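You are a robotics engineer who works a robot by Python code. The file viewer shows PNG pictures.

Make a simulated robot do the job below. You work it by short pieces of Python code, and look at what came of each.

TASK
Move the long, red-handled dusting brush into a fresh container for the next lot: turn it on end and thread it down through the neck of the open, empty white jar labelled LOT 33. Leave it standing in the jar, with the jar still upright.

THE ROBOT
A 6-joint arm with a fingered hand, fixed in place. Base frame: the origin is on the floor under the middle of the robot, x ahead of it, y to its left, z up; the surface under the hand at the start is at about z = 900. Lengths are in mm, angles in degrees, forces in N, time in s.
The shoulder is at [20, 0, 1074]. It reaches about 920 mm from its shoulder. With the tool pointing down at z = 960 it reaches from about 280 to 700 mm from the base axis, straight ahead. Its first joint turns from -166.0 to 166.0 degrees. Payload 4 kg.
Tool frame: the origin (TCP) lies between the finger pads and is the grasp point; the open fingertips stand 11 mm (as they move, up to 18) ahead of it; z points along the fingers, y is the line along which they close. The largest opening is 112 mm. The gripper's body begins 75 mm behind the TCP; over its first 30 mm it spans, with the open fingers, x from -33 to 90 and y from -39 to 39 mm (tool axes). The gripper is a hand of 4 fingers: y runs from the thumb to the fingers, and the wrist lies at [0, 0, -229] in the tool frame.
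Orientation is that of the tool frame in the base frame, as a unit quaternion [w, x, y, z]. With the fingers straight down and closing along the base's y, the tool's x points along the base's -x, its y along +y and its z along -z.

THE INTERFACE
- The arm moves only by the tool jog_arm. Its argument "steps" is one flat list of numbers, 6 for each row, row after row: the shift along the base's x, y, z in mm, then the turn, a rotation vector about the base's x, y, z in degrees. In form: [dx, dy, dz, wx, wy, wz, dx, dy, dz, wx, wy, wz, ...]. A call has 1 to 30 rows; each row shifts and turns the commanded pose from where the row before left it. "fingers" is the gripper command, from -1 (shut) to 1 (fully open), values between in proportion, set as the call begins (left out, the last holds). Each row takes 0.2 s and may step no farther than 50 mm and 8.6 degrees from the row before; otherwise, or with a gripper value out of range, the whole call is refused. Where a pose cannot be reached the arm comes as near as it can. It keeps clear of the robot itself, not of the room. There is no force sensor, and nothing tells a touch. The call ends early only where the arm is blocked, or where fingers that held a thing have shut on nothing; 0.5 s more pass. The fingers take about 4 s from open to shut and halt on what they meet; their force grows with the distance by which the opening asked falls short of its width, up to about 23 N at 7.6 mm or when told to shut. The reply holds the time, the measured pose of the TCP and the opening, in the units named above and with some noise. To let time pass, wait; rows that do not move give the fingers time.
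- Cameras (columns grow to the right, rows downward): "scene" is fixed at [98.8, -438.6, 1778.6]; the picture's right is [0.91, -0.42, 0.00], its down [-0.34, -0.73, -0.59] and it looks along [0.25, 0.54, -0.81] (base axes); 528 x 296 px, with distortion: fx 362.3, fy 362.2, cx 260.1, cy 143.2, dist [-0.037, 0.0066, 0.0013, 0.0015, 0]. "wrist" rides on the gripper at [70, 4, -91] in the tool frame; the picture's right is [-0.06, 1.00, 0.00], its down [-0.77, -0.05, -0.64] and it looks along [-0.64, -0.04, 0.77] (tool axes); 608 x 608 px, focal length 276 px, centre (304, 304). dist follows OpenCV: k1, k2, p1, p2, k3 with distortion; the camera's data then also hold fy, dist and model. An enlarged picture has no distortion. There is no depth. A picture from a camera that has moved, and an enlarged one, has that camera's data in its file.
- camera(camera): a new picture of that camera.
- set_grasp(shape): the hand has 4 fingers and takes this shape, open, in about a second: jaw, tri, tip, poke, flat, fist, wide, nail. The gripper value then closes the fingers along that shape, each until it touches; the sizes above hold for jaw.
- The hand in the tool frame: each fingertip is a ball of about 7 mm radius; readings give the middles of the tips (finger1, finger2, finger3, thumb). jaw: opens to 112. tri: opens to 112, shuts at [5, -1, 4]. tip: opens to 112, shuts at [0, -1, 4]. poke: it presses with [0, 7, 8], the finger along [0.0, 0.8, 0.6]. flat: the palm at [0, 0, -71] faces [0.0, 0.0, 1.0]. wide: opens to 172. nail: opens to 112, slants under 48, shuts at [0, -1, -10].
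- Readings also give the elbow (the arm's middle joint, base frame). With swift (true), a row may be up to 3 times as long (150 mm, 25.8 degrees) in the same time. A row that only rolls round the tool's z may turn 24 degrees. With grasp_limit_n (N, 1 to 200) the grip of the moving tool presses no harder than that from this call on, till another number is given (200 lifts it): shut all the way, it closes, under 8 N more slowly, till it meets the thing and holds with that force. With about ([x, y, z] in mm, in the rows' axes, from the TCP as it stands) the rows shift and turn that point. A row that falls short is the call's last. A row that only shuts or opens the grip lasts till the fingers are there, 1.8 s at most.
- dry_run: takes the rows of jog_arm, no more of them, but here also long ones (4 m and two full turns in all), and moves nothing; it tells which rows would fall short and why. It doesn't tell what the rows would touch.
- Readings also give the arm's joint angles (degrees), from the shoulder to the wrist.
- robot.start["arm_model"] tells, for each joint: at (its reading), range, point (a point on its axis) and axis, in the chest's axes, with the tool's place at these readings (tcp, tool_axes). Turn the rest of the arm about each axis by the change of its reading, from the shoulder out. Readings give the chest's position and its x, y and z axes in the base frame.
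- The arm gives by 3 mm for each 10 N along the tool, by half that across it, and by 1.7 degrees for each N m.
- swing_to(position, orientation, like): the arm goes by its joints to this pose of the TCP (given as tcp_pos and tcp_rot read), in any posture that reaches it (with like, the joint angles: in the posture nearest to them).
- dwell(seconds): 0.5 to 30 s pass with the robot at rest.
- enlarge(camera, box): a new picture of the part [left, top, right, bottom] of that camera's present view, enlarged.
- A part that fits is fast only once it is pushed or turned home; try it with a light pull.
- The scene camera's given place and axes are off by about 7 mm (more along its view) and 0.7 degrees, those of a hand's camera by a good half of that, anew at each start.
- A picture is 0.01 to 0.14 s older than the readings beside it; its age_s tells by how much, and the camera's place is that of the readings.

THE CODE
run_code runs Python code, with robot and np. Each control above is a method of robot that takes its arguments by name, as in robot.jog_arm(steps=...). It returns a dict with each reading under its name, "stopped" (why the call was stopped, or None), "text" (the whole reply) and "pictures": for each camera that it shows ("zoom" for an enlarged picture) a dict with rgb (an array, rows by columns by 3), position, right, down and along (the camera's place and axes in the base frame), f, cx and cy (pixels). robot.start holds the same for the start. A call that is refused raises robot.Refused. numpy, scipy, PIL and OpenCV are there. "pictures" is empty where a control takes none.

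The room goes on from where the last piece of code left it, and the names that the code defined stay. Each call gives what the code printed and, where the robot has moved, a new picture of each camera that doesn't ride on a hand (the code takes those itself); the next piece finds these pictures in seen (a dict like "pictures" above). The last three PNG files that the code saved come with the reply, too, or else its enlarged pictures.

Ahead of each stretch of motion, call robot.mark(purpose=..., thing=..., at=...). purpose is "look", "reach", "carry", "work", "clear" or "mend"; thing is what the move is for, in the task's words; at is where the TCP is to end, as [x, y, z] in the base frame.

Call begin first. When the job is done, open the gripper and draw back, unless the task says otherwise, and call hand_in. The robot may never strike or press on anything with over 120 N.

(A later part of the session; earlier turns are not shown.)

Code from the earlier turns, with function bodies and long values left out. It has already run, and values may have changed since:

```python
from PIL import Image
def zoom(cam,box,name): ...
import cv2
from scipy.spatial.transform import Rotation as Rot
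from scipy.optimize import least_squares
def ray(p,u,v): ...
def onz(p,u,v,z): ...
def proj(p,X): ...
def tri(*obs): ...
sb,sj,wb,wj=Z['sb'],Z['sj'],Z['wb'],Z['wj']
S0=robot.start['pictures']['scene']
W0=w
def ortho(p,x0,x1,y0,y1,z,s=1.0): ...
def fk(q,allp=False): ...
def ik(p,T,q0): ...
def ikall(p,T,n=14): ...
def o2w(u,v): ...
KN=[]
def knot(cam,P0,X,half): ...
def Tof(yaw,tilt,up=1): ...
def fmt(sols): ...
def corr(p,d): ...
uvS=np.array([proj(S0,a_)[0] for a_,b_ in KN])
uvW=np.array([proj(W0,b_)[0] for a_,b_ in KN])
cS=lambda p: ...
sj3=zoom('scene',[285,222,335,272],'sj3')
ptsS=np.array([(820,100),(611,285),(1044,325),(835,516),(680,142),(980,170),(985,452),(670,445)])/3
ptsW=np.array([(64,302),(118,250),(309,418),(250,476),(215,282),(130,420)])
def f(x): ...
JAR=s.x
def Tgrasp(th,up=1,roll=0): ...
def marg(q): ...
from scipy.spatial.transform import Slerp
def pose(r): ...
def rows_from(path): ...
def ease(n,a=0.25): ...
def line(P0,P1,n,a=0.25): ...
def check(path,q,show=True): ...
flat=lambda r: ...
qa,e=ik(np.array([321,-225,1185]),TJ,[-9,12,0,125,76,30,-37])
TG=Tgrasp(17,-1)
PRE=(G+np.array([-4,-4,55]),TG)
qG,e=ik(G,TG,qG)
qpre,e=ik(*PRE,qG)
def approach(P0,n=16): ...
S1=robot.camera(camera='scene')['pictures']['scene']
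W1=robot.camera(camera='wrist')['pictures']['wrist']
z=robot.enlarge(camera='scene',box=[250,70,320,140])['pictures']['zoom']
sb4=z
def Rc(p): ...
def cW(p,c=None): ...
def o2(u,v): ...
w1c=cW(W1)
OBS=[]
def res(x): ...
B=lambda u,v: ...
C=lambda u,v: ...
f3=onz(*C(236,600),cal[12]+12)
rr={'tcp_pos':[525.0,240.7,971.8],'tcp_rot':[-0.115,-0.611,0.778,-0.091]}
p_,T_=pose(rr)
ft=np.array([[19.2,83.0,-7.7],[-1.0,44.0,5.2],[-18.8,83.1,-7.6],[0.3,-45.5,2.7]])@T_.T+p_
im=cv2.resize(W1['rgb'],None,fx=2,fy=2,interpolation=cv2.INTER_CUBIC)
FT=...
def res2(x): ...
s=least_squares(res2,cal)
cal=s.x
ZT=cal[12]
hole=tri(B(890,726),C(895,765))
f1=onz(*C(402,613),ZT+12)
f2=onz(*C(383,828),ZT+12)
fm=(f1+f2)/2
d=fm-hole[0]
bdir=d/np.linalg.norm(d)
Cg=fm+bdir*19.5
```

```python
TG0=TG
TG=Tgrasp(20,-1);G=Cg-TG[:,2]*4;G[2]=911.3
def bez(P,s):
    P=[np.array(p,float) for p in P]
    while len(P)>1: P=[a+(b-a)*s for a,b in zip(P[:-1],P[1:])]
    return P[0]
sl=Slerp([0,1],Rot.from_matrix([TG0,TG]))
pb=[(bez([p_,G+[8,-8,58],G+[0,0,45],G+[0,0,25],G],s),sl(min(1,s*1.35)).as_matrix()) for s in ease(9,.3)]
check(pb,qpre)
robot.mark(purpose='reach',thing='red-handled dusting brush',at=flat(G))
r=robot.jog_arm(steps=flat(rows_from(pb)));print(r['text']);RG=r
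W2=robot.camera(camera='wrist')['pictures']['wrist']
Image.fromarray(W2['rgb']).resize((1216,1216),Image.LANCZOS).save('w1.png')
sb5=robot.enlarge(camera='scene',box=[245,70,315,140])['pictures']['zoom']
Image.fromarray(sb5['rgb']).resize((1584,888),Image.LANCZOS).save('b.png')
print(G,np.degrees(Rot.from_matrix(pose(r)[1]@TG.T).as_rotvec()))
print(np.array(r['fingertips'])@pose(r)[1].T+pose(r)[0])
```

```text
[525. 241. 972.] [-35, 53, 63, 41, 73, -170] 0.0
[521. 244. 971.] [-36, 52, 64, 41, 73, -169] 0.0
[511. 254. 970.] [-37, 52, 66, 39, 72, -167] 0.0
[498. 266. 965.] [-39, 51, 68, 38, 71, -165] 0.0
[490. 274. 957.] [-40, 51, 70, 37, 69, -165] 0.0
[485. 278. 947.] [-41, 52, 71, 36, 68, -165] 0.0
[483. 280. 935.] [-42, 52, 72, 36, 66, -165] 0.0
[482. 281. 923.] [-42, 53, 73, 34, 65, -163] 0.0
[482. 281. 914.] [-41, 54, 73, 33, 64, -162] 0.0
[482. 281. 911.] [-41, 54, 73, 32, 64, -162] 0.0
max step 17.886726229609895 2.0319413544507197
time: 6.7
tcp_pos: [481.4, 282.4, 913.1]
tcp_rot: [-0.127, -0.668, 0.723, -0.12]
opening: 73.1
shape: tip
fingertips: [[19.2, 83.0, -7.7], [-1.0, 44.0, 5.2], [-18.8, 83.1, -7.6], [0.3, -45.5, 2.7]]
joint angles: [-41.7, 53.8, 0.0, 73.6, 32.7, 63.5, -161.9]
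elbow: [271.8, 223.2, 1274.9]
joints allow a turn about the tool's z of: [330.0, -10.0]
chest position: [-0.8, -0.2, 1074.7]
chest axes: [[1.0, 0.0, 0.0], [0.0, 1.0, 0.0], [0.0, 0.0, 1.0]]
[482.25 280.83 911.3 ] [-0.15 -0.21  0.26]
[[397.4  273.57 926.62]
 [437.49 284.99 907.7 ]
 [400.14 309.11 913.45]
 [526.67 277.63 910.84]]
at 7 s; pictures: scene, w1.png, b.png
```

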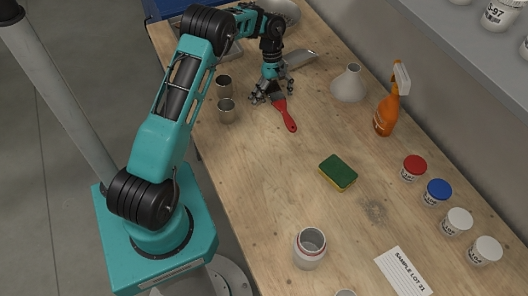

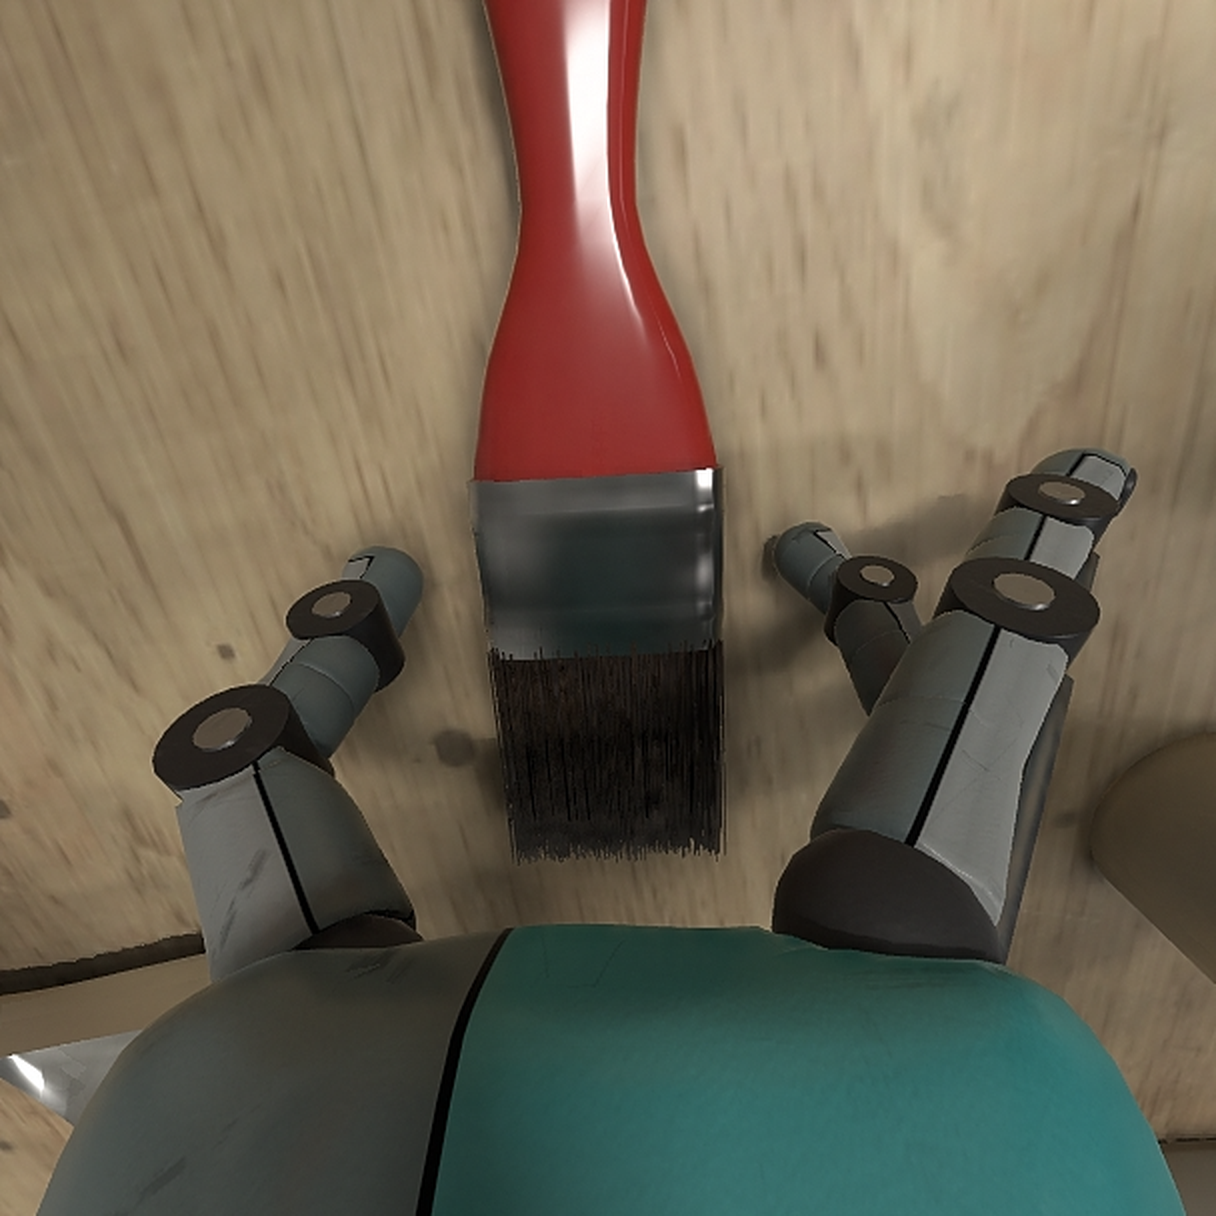

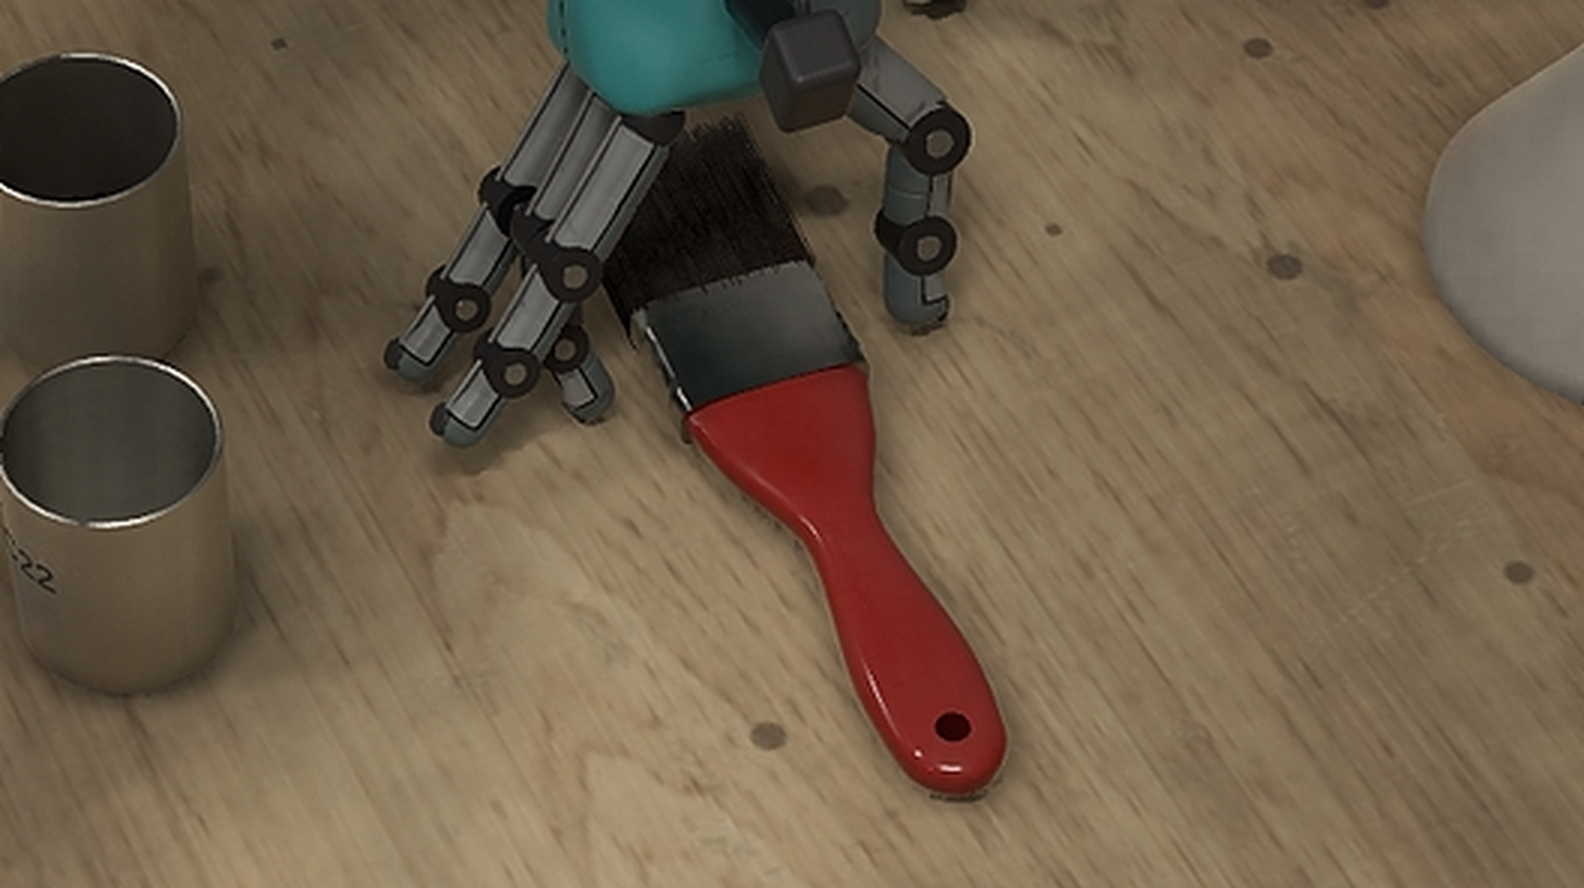

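```python
def cen(p,X,h=9):
    s=6;o=ortho(p,X[0]-h,X[0]+h,X[1]-h,X[1]+h,X[2],s)
    g=cv2.GaussianBlur(o[...,0].astype(np.float32),(0,0),2)
    n=g.shape[0];c=g[n//4:3*n//4,n//4:3*n//4];j,i=np.unravel_index(c.argmin(),c.shape);j+=n//4;i+=n//4
    m=(g<(g[j,i]+np.median(g))/2).astype(np.uint8)
    _,l,st,ce=cv2.connectedComponentsWithStats(m);cu,cv=ce[l[j,i]]
    return proj(p,np.array([X[0]+h-cv/s,X[1]+h-cu/s,X[2]]))[0]
X=onz(*C(279.5,319),ZT)
print(tri((cW(W1),*cen(cW(W1),X)),(cW(W2),*cen(cW(W2),X))))
print(tri((cS(sb5),*cen(cS(sb5),X)),(cW(W2),*cen(cW(W2),X))))
print(tri(C(141,522),(cW(W2),455/2-.25,748/2-.25)))
print('corner',tri(C(402,613),(cW(W2),470/2-.25,481/2-.25)))
for z in (909,910,911,912,913):
    a_=onz(cW(W2),470/2-.25,481/2-.25,z);b_=onz(cW(W2),722/2-.25,467/2-.25,z);print(z,a_,b_,np.linalg.norm(a_-b_))
zoom('wrist',[350,235,440,325],'a');zoom('wrist',[165,240,255,330],'b')
```

```text
(array([578.1, 291.8, 899.1]), [0.2, 0.2])
(array([578. , 291.7, 898.9]), [0.1, 0.1])
(array([527.8, 326.6, 898.4]), [0.1, 0.1])
corner (array([505.5, 258.3, 908.7]), [0.1, 0.1])
909 [505.32 258.2  909.  ] [454.94 262.28 909.  ] 50.5427303996143
910 [505.04 258.11 910.  ] [455.1  262.16 910.  ] 50.095140363258004
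911 [504.75 258.03 911.  ] [455.26 262.03 911.  ] 49.6475503269017
912 [504.46 257.94 912.  ] [455.42 261.91 912.  ] 49.199960290545455
913 [504.18 257.85 913.  ] [455.58 261.79 913.  ] 48.75237025418916
a (608, 608, 3) {'position': array([ 474.1,  246.1, 1022.6]), 'right': array([-0.99,  0.14, -0.03]), 'down': array([0.12, 0.93, 0.34]), 'along': array([ 0.07,  0.34, -0.94]), 'f': 1866.8, 'cx': -310.8, 'cy': 466.1, 'age_s': 0.047}
b (608, 608, 3) {'position': array([ 474.1,  246.1, 1022.6]), 'right': array([-0.99,  0.14, -0.03]), 'down': array([0.12, 0.93, 0.34]), 'along': array([ 0.07,  0.34, -0.94]), 'f': 1866.8, 'cx': 939.0, 'cy': 432.4, 'age_s': 0.047}
at 7 s; pictures: a.png, b.png
```

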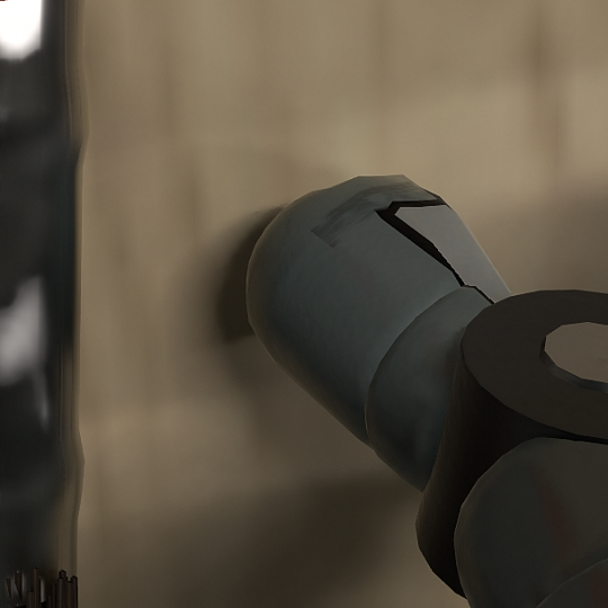

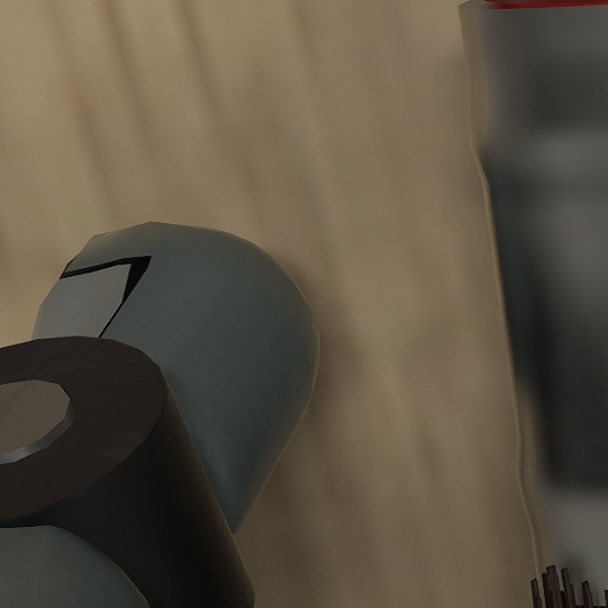

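```python
r=robot.jog_arm(steps=[0,-0.5,-2.2,0,1.3,0]+[0]*6*7,fingers=-1);print(r['text']);RG=r
W3=robot.camera(camera='wrist')['pictures']['wrist']
Image.fromarray(W3['rgb']).resize((1216,1216),Image.LANCZOS).save('w1.png')
sb6=robot.enlarge(camera='scene',box=[245,70,315,140])['pictures']['zoom']
Image.fromarray(sb6['rgb']).resize((1584,888),Image.LANCZOS).save('b.png')
print(np.array(r['fingertips'])@pose(r)[1].T+pose(r)[0])
```

```text
time: 8.8
tcp_pos: [483.1, 282.0, 912.6]
tcp_rot: [-0.131, -0.67, 0.722, -0.113]
opening: 47.9
shape: tip
fingertips: [[19.2, 83.0, -7.7], [-0.5, 24.6, 5.4], [-18.8, 83.1, -7.6], [0.0, -38.5, 2.6]]
joint angles: [-41.3, 54.4, 0.0, 72.2, 32.7, 64.8, -162.8]
elbow: [272.7, 221.3, 1269.3]
joints allow a turn about the tool's z of: [330.0, -10.0]
chest position: [-0.8, -0.2, 1074.7]
chest axes: [[1.0, 0.0, 0.0], [0.0, 1.0, 0.0], [0.0, 0.0, 1.0]]
[[399.34 272.97 927.4 ]
 [458.4  282.53 907.66]
 [401.82 308.58 914.37]
 [521.39 278.16 909.68]]
at 9 s; pictures: scene, w1.png, b.png
```

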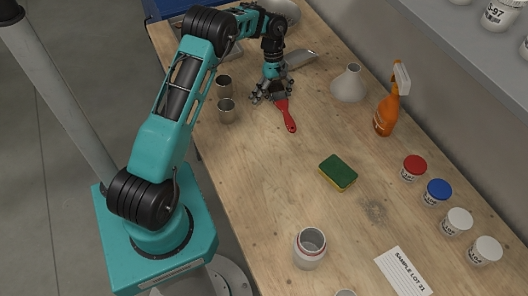

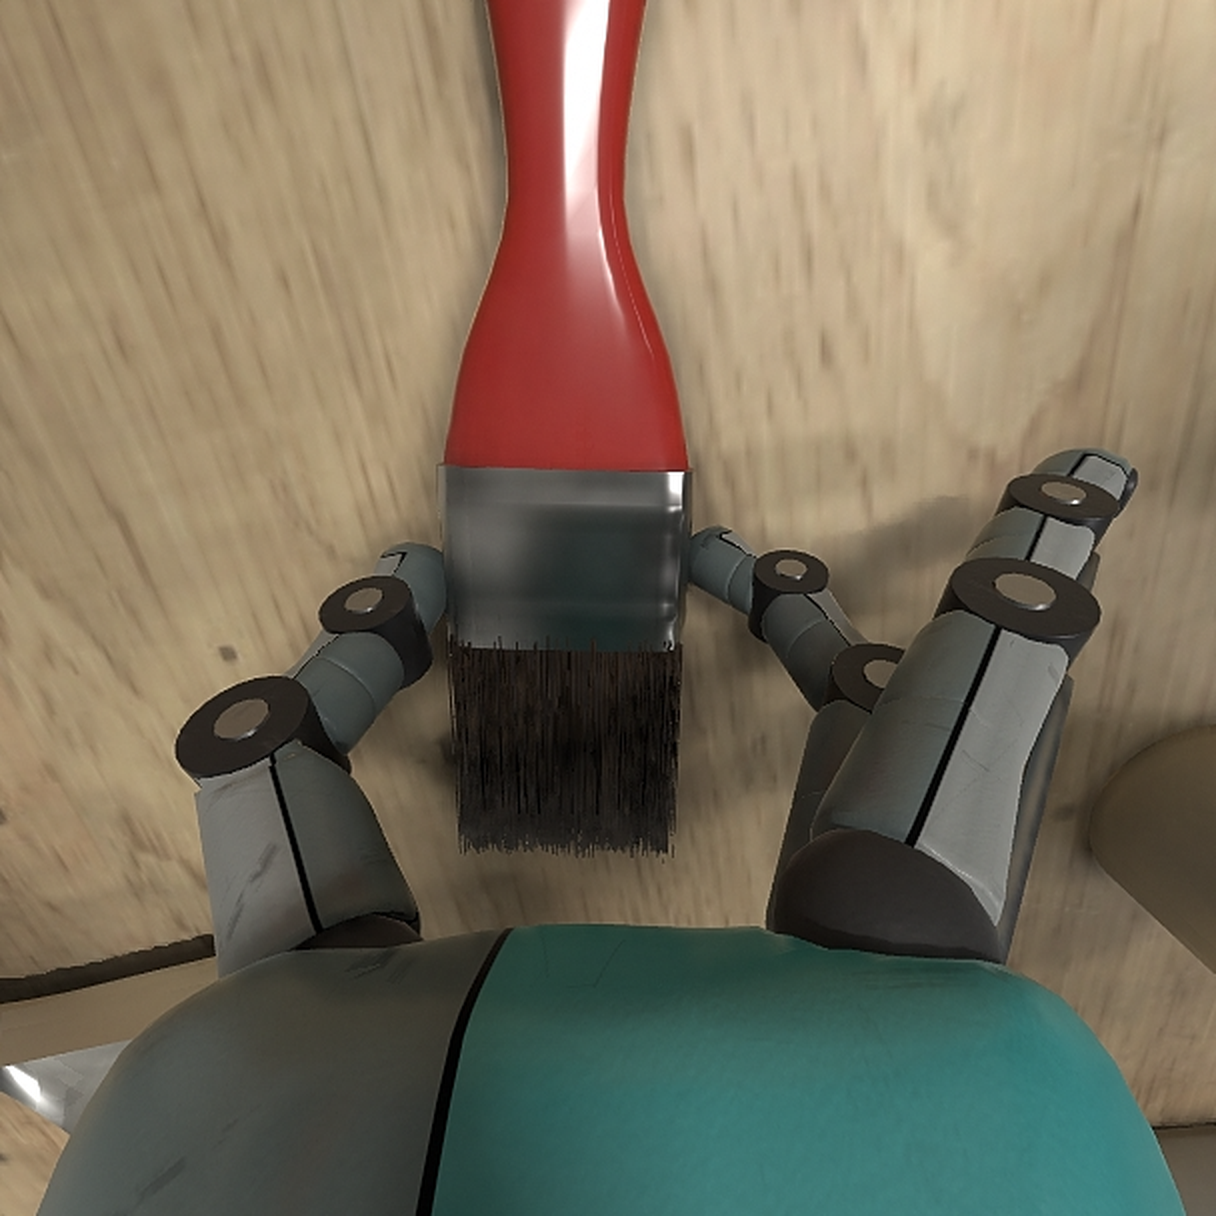

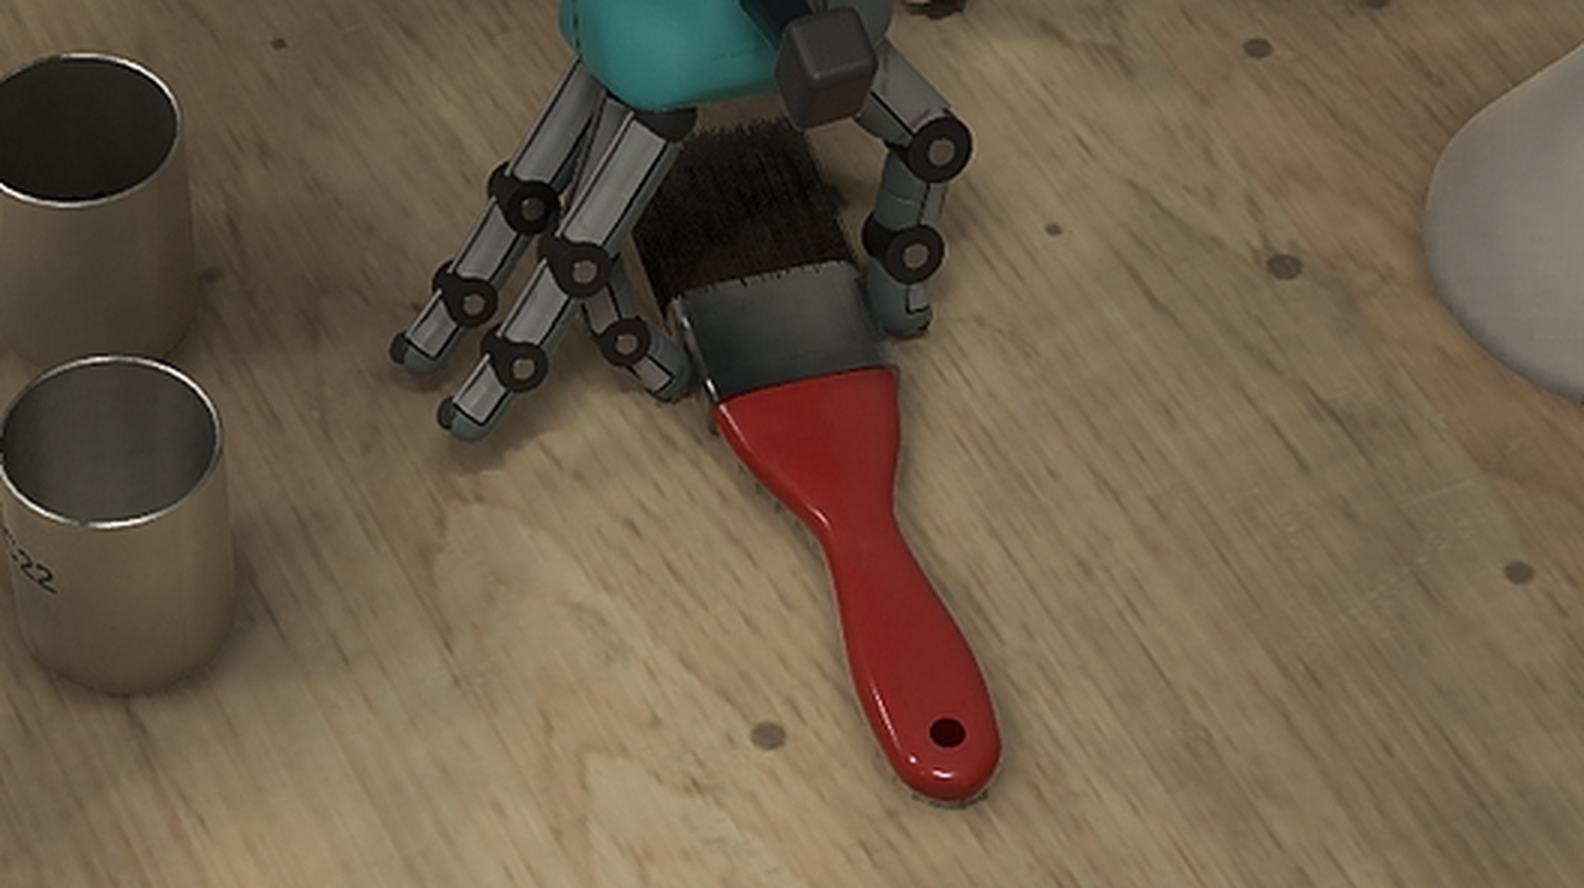

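```python
pG,TGm=pose(RG)
h=onz(cS(sb6),947/3-1/3,732/3-1/3,912.9)
fa=onz(cW(W3),438/2-.25,465/2-.25,909);fb=onz(cW(W3),692/2-.25,469/2-.25,909);fm=(fa+fb)/2
d=fm-h;d[2]=0;print(h,fm,np.linalg.norm(d));d/=np.linalg.norm(d)
tipw=h-d*14.6;tipw[2]=906.2;fmc=fm.copy();fmc[2]=906.6
tipT=TGm.T@(tipw-pG);fmT=TGm.T@(fmc-pG);print(tipT,fmT)
# jar again with the present adjustment
def fj(x):
    r=[np.linalg.norm(onz(cS(sj3),*(p_-1/3),x[2])[:2]-x[:2])-x[3] for p_ in ptsS]
    return r+[np.linalg.norm(onz(cW(wj),*p_,x[2])[:2]-x[:2])-x[3] for p_ in ptsW]
JAR=least_squares(fj,JAR).x;print('jar',JAR)
Tl=Rot.from_rotvec([0,0,-np.radians(6)]).as_matrix()@TGm
sl=Slerp([0,1],Rot.from_matrix([TGm,Tl]))
pl=[(bez([pG,pG+[0,0,45],pG+[-2,-25,80]],s),sl(s**2).as_matrix()) for s in ease(7,.4)]
ql=check(pl,np.array(RG['joint angles']))
robot.mark(purpose='carry',thing='red-handled dusting brush',at=[322,-228,1056])
r=robot.jog_arm(steps=flat(rows_from(pl)));print(r['text']);RL=r
W4=robot.camera(camera='wrist')['pictures']['wrist']
Image.fromarray(np.hstack([W3['rgb'],W4['rgb']])).save('w1.png')
sb7=robot.enlarge(camera='scene',box=[255,60,335,140])['pictures']['zoom']
Image.fromarray(sb7['rgb']).resize((1584,888),Image.LANCZOS).save('b.png')
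```

```text
[468.71 143.23 912.9 ] [486.21 258.64 909.  ] 116.73285101082226
[142.62   4.69  58.53] [19.65 -4.97 13.43]
jar [ 323.84 -215.99 1011.33   26.68]
[483. 282. 913.] [-41, 54, 72, 32, 65, -163] 0.0
[483. 282. 916.] [-41, 54, 72, 33, 65, -163] 0.0
[483. 281. 928.] [-41, 53, 72, 35, 66, -165] 0.0
[483. 278. 945.] [-42, 52, 71, 37, 68, -167] 0.0
[482. 272. 964.] [-41, 51, 70, 41, 70, -169] 0.0
[482. 265. 980.] [-41, 50, 69, 44, 72, -172] 0.0
[481. 259. 990.] [-41, 49, 69, 45, 73, -172] 0.7
[481. 257. 993.] [-40, 48, 69, 46, 73, -172] 1.0
max step 19.89403124488982 1.8421430623384063
time: 10.6
tcp_pos: [479.4, 254.6, 990.8]
tcp_rot: [-0.139, -0.629, 0.758, -0.103]
opening: 43.6
shape: tip
fingertips: [[18.4, 65.8, 3.7], [-0.2, 21.9, 4.8], [-19.3, 66.3, 2.9], [0.0, -37.2, 3.4]]
joint angles: [-40.2, 48.6, 0.0, 69.3, 45.8, 73.7, -172.2]
elbow: [261.1, 203.1, 1300.8]
joints allow a turn about the tool's z of: [340.0, 0.0]
chest position: [-0.8, -0.2, 1074.7]
chest axes: [[1.0, 0.0, 0.0], [0.0, 1.0, 0.0], [0.0, 0.0, 1.0]]
at 11 s; pictures: scene, w1.png, b.png
```

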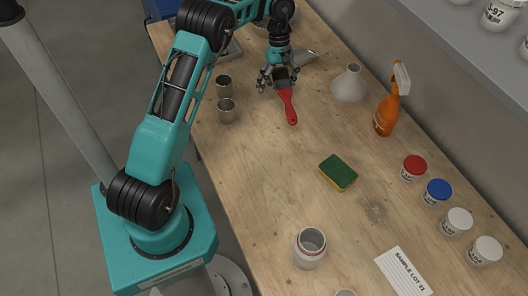

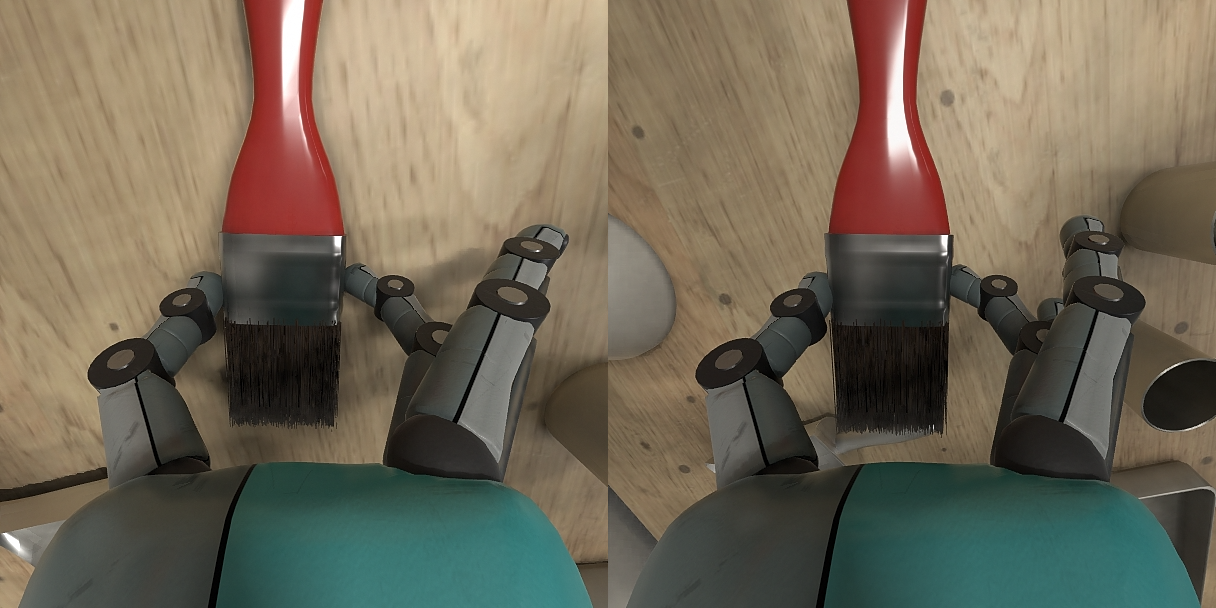

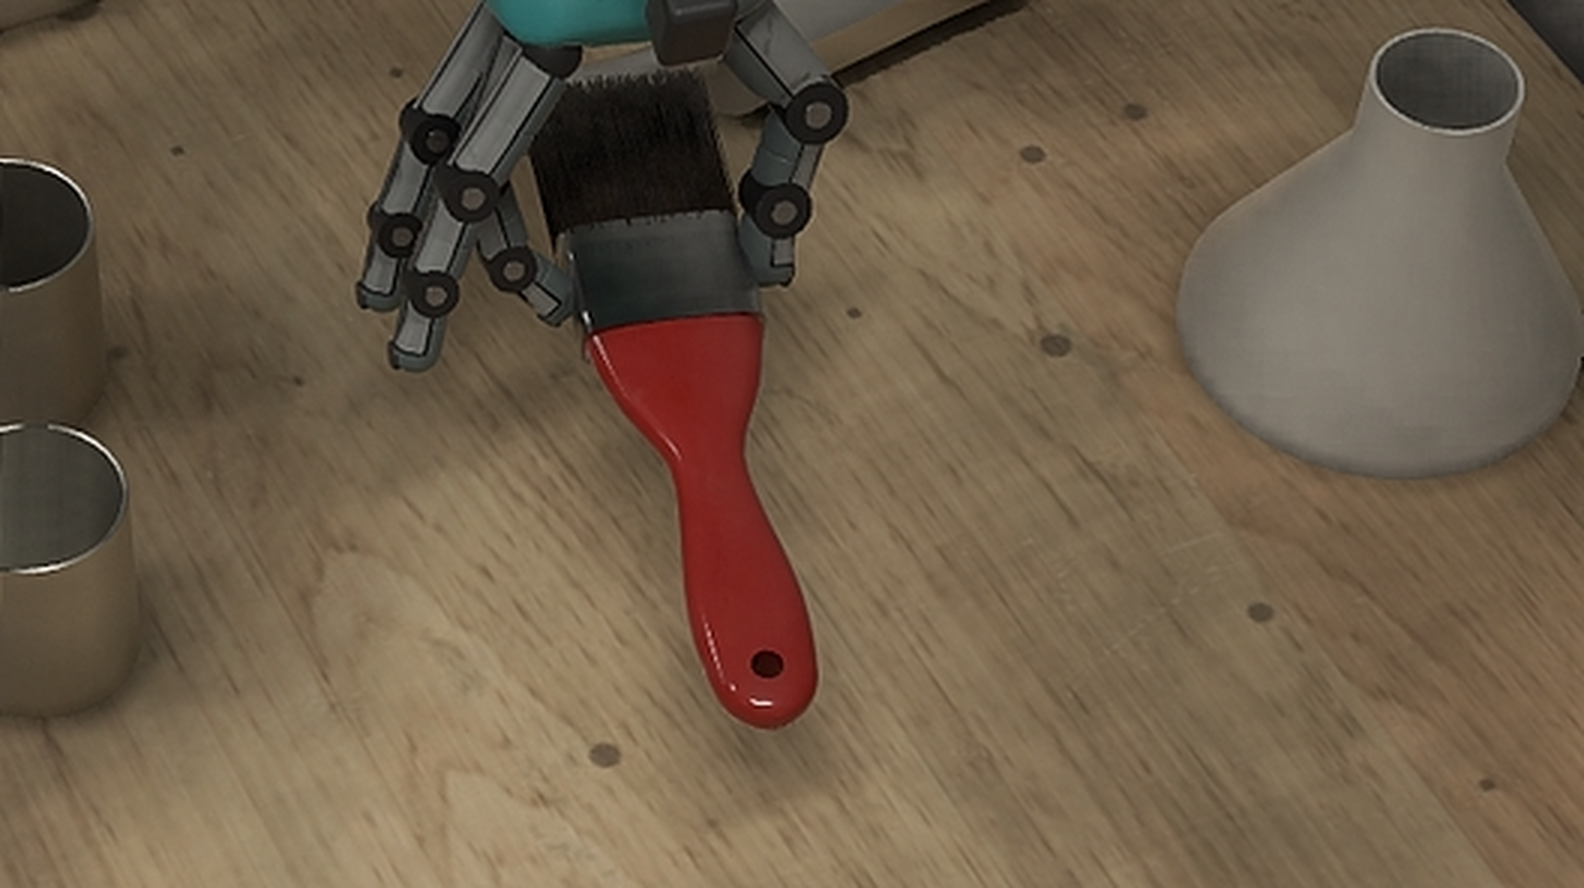

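```python
pL,TL=pose(RL)
# brush frame: x from tip to bristles, z = face that lay upward, y = z cross x (finger side)
def fitbrush(obs,p,T,x0):
    def f(x):
        Rb=T@Rot.from_rotvec(x[3:]).as_matrix();o=p+T@x[:3];r=[]
        for cam,uv,X,wt in obs:
            c,d=ray(cam,*uv);r+=list(wt*np.cross(d,o+Rb@np.array(X)-c))
        return r
    s=least_squares(f,x0);return s.x,np.abs(s.fun).max()
u=(fmT-tipT);u/=np.linalg.norm(u);n=TGm.T@[0,0,1.];n-=u*(n@u);n/=np.linalg.norm(n)
xb0=np.r_[tipT,Rot.from_matrix(np.stack([u,np.cross(n,u),n],1)).as_rotvec()]
s3=lambda u,v:(u/3-1/3,v/3-1/3)
obs=[(cS(sb7),s3(767,663),(14.6,0,6.5),2),(cS(sb7),s3(584,336),(131,25.3,3),1),(cS(sb7),s3(765,319),(131,-25.3,3),1),
     (cW(W4),(825-608,233.5),(131,-25.3,2.5),1.5),(cW(W4),(953-608,235),(131,25.3,2.5),1.5),(cW(W4),(837-608,431),(226,-27,2),.4),(cW(W4),(945-608,433),(226,27,2),.4)]
xb,e=fitbrush(obs,pL,TL,xb0);print(xb0,xb,e)
RB=Rot.from_rotvec(xb[3:]).as_matrix();print(RB,np.degrees(np.arcsin(-RB[2,0])))
def toolfor(tip,yaw,lean,xb):
    # brush stands on 'tip', its top leaning 'lean' degrees along heading yaw (away from the wrist)
    hd=np.array([np.cos(np.radians(yaw)),np.sin(np.radians(yaw)),0]);l=np.radians(lean);ez=np.array([0,0,1.])
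    u=ez*np.cos(l)+hd*np.sin(l);n=-hd*np.cos(l)+ez*np.sin(l)
    T=np.stack([u,np.cross(n,u),n],1)@Rot.from_rotvec(xb[3:]).as_matrix().T
    return np.array(tip)-T@xb[:3],T
for lean in (0,3,6,9):
  for yaw in (-88,-92,-96,-100):
    o=[ik(*toolfor([JAR[0],JAR[1],z],yaw,lean,xb),qa) for z in (1035,903)]
    print(lean,yaw,fmt([q for q,e in o]),[round(e,1) for q,e in o])
```

```text
[142.62   4.69  58.53  -0.11   2.79  -0.  ] [140.03   2.73  62.52  -0.1    2.74  -0.02] 0.5934690018323749
[[-0.92 -0.07  0.39]
 [-0.07  1.    0.  ]
 [-0.39 -0.03 -0.92]] 23.115936897004605
0 -88 [[-14, 13, 129, 79, 24, -37], [-13, 30, 141, 68, 15, -8]] [np.float64(0.0), np.float64(0.0)]
0 -92 [[-13, 16, 126, 81, 27, -38], [-12, 32, 138, 69, 19, -9]] [np.float64(0.0), np.float64(0.0)]
0 -96 [[-12, 18, 122, 83, 29, -39], [-11, 33, 134, 70, 22, -10]] [np.float64(0.0), np.float64(0.0)]
0 -100 [[-11, 19, 120, 84, 31, -38], [-10, 34, 131, 71, 26, -11]] [np.float64(7.6), np.float64(0.0)]
3 -88 [[-11, 12, 127, 76, 25, -40], [-10, 28, 140, 66, 14, -11]] [np.float64(0.0), np.float64(0.0)]
3 -92 [[-10, 14, 124, 78, 27, -40], [-10, 29, 137, 67, 18, -11]] [np.float64(0.0), np.float64(0.0)]
3 -96 [[-10, 16, 121, 81, 30, -41], [-9, 30, 134, 68, 22, -12]] [np.float64(0.0), np.float64(0.0)]
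3 -100 [[-9, 18, 118, 83, 32, -42], [-8, 32, 131, 69, 25, -13]] [np.float64(0.0), np.float64(0.0)]
6 -88 [[-8, 10, 126, 73, 25, -43], [-7, 26, 139, 63, 13, -15]] [np.float64(0.0), np.float64(0.0)]
6 -92 [[-8, 13, 123, 76, 28, -43], [-7, 27, 136, 64, 17, -15]] [np.float64(0.0), np.float64(0.0)]
6 -96 [[-7, 15, 120, 78, 31, -43], [-6, 28, 134, 65, 21, -15]] [np.float64(0.0), np.float64(0.0)]
6 -100 [[-7, 17, 117, 81, 33, -43], [-6, 30, 131, 66, 25, -15]] [np.float64(0.0), np.float64(0.0)]
9 -88 [[-5, 9, 124, 70, 26, -46], [-4, 24, 138, 60, 13, -18]] [np.float64(0.0), np.float64(0.0)]
9 -92 [[-5, 11, 121, 73, 29, -45], [-4, 25, 135, 61, 17, -18]] [np.float64(0.0), np.float64(0.0)]
9 -96 [[-5, 13, 119, 75, 31, -45], [-4, 26, 133, 62, 20, -17]] [np.float64(0.0), np.float64(0.0)]
9 -100 [[-4, 15, 116, 78, 34, -45], [-3, 28, 130, 63, 24, -17]] [np.float64(0.0), np.float64(0.0)]
at 11 s; pictures: none, as the robot has not moved
```

```python
PA=toolfor([JAR[0],JAR[1],1038],-92,5,xb)
qa,e=ik(*PA,qa);qL=np.array(RL['joint angles']);qL,e=ik(pL,TL,qL)
pc=[]
d0=pL-fk(qL)[0];r0=Rot.from_matrix(TL@fk(qL)[1].T).as_rotvec()
for s in ease(26,.2):
    p,T=fk(qL+(qa-qL)*s)
    pc.append((p+d0*(1-s)+[0,0,38*np.sin(np.pi*s**1.6)],Rot.from_rotvec(r0*(1-s)).as_matrix()@T))
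q=qL
for p,T in pc:
    q,e=ik(p,T,q);print(p.round(0),fmt([q])[0],round(e,1),'tip',(p+T@xb[:3]).round(0),'wrist',fk(q,True)[2][5].round(0))
rc=rows_from(pc);print(np.linalg.norm(rc[:,:3],axis=1).max(),np.linalg.norm(rc[:,3:],axis=1).max())
print(robot.dry_run(steps=flat(rows_from(pc+[toolfor([JAR[0],JAR[1]+6,903],-92,6,xb)])))['text'])
```

```text
[479. 255. 991.] [-40, 48, 70, 45, 73, -171] 0.0 tip [448. 105. 980.] wrist [ 498.  330. 1206.]
[480. 252. 992.] [-40, 48, 70, 45, 73, -171] 0.0 tip [447. 103. 981.] wrist [ 498.  328. 1206.]
[482. 246. 994.] [-39, 48, 71, 45, 73, -169] 0.0 tip [443.  98. 983.] wrist [ 499.  323. 1208.]
[485. 234. 998.] [-39, 47, 72, 46, 72, -166] 0.0 tip [436.  89. 988.] wrist [ 499.  313. 1212.]
[ 488.  218. 1004.] [-38, 46, 74, 48, 70, -162] 0.0 tip [427.  78. 994.] wrist [ 500.  300. 1217.]
[ 491.  197. 1012.] [-37, 44, 75, 50, 69, -158] 0.0 tip [ 415.   64. 1002.] wrist [ 500.  282. 1224.]
[ 494.  172. 1023.] [-35, 42, 78, 52, 67, -152] 0.0 tip [ 401.   50. 1010.] wrist [ 500.  263. 1233.]
[ 496.  146. 1034.] [-34, 41, 80, 54, 65, -147] 0.0 tip [ 389.   38. 1017.] wrist [ 498.  243. 1242.]
[ 496.  121. 1047.] [-32, 39, 82, 57, 63, -142] 0.0 tip [ 377.   26. 1024.] wrist [ 495.  223. 1251.]
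[ 494.   95. 1059.] [-31, 37, 84, 59, 61, -137] 0.0 tip [ 367.   16. 1029.] wrist [ 492.  204. 1260.]
[ 492.   69. 1072.] [-29, 35, 85, 62, 59, -131] 0.0 tip [ 358.    5. 1034.] wrist [ 487.  185. 1270.]
[ 487.   44. 1085.] [-28, 33, 87, 64, 57, -126] 0.0 tip [ 350.   -5. 1038.] wrist [ 482.  166. 1279.]
[ 482.   18. 1098.] [-26, 31, 89, 66, 56, -121] 0.0 tip [ 344.  -16. 1041.] wrist [ 475.  147. 1287.]
[ 475.   -7. 1111.] [-25, 30, 91, 68, 53, -115] 0.0 tip [ 339.  -27. 1044.] wrist [ 468.  129. 1295.]
[ 467.  -32. 1124.] [-23, 28, 94, 70, 51, -110] 0.0 tip [ 335.  -39. 1045.] wrist [ 460.  111. 1303.]
[ 457.  -56. 1136.] [-22, 26, 96, 71, 49, -104] 0.0 tip [ 333.  -53. 1046.] wrist [ 451.   94. 1309.]
[ 446.  -80. 1147.] [-20, 24, 98, 73, 47, -98] 0.0 tip [ 332.  -67. 1046.] wrist [ 441.   77. 1313.]
[ 434. -102. 1157.] [-19, 22, 101, 74, 45, -91] 0.0 tip [ 331.  -83. 1045.] wrist [ 430.   61. 1317.]
[ 421. -125. 1166.] [-17, 20, 104, 74, 42, -85] 0.0 tip [ 330. -101. 1044.] wrist [ 419.   46. 1318.]
[ 406. -146. 1173.] [-16, 19, 107, 75, 40, -77] 0.0 tip [ 330. -120. 1043.] wrist [ 406.   31. 1318.]
[ 391. -166. 1179.] [-14, 17, 110, 75, 37, -70] 0.0 tip [ 330. -140. 1041.] wrist [ 394.   17. 1316.]
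[ 375. -186. 1184.] [-13, 16, 114, 76, 34, -62] 0.0 tip [ 329. -161. 1039.] wrist [ 380.    3. 1313.]
[ 360. -201. 1187.] [-11, 15, 117, 76, 32, -55] 0.0 tip [ 328. -181. 1038.] wrist [ 368.   -8. 1308.]
[ 348. -213. 1189.] [-10, 14, 120, 76, 30, -50] 0.0 tip [ 326. -196. 1038.] wrist [ 358.  -16. 1304.]
[ 339. -221. 1190.] [-9, 13, 121, 77, 29, -46] 0.0 tip [ 325. -207. 1038.] wrist [ 351.  -22. 1301.]
[ 334. -226. 1191.] [-9, 13, 123, 77, 28, -43] 0.0 tip [ 324. -214. 1038.] wrist [ 347.  -25. 1299.]
[ 332. -227. 1191.] [-9, 13, 123, 77, 28, -43] 0.0 tip [ 324. -216. 1038.] wrist [ 346.  -26. 1298.]
29.209438460215992 8.883691789650182
every row is in reach
fingertips at the last pose, as now bent (base frame): [[397.0, -218.0, 1032.0], [354.0, -227.0, 1052.0], [399.0, -236.0, 1065.0], [295.0, -225.0, 1057.0]]
at 11 s; pictures: scene
```

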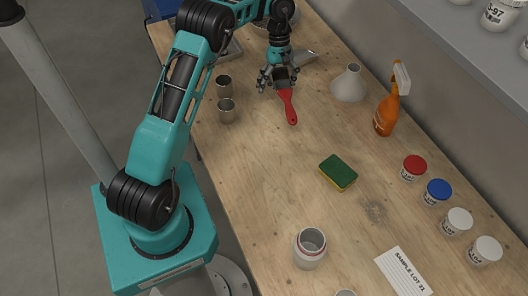

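```python
pc=[]
for s in ease(29,.2):
    p,T=fk(qL+(qa-qL)*s)
    pc.append((p+d0*(1-s)+[0,0,38*np.sin(np.pi*s**1.6)],Rot.from_rotvec(r0*(1-s)).as_matrix()@T))
r=robot.jog_arm(steps=flat(rows_from(pc)));print(r['text']);RA=r
print(PA[0],np.degrees(Rot.from_matrix(pose(r)[1]@PA[1].T).as_rotvec()))
W5=robot.camera(camera='wrist')['pictures']['wrist']
Image.fromarray(np.hstack([W4['rgb'],W5['rgb']])).save('w1.png')
sb8=robot.enlarge(camera='scene',box=[280,180,400,280])['pictures']['zoom']
Image.fromarray(sb8['rgb']).resize((1584,888),Image.LANCZOS).save('b.png')
sb9=robot.enlarge(camera='scene',box=[290,212,350,272])['pictures']['zoom']
Image.fromarray(sb9['rgb']).resize((1584,888),Image.LANCZOS).save('c.png')
```

```text
time: 16.8
tcp_pos: [331.3, -225.8, 1189.7]
tcp_rot: [0.333, 0.6, 0.614, -0.389]
opening: 43.5
shape: tip
fingertips: [[18.4, 65.8, 3.7], [-0.2, 21.9, 4.8], [-19.3, 66.3, 2.9], [0.0, -37.2, 3.4]]
joint angles: [-9.0, 12.6, 0.0, 122.9, 76.7, 28.1, -43.0]
elbow: [137.8, 17.8, 1446.9]
joints allow a turn about the tool's z of: [210.0, -130.0]
chest position: [-0.8, -0.2, 1074.7]
chest axes: [[1.0, 0.0, 0.0], [0.0, 1.0, 0.0], [0.0, 0.0, 1.0]]
[ 331.95 -227.28 1190.74] [0.28 0.29 0.25]
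at 17 s; pictures: scene, w1.png, b.png, c.png
```

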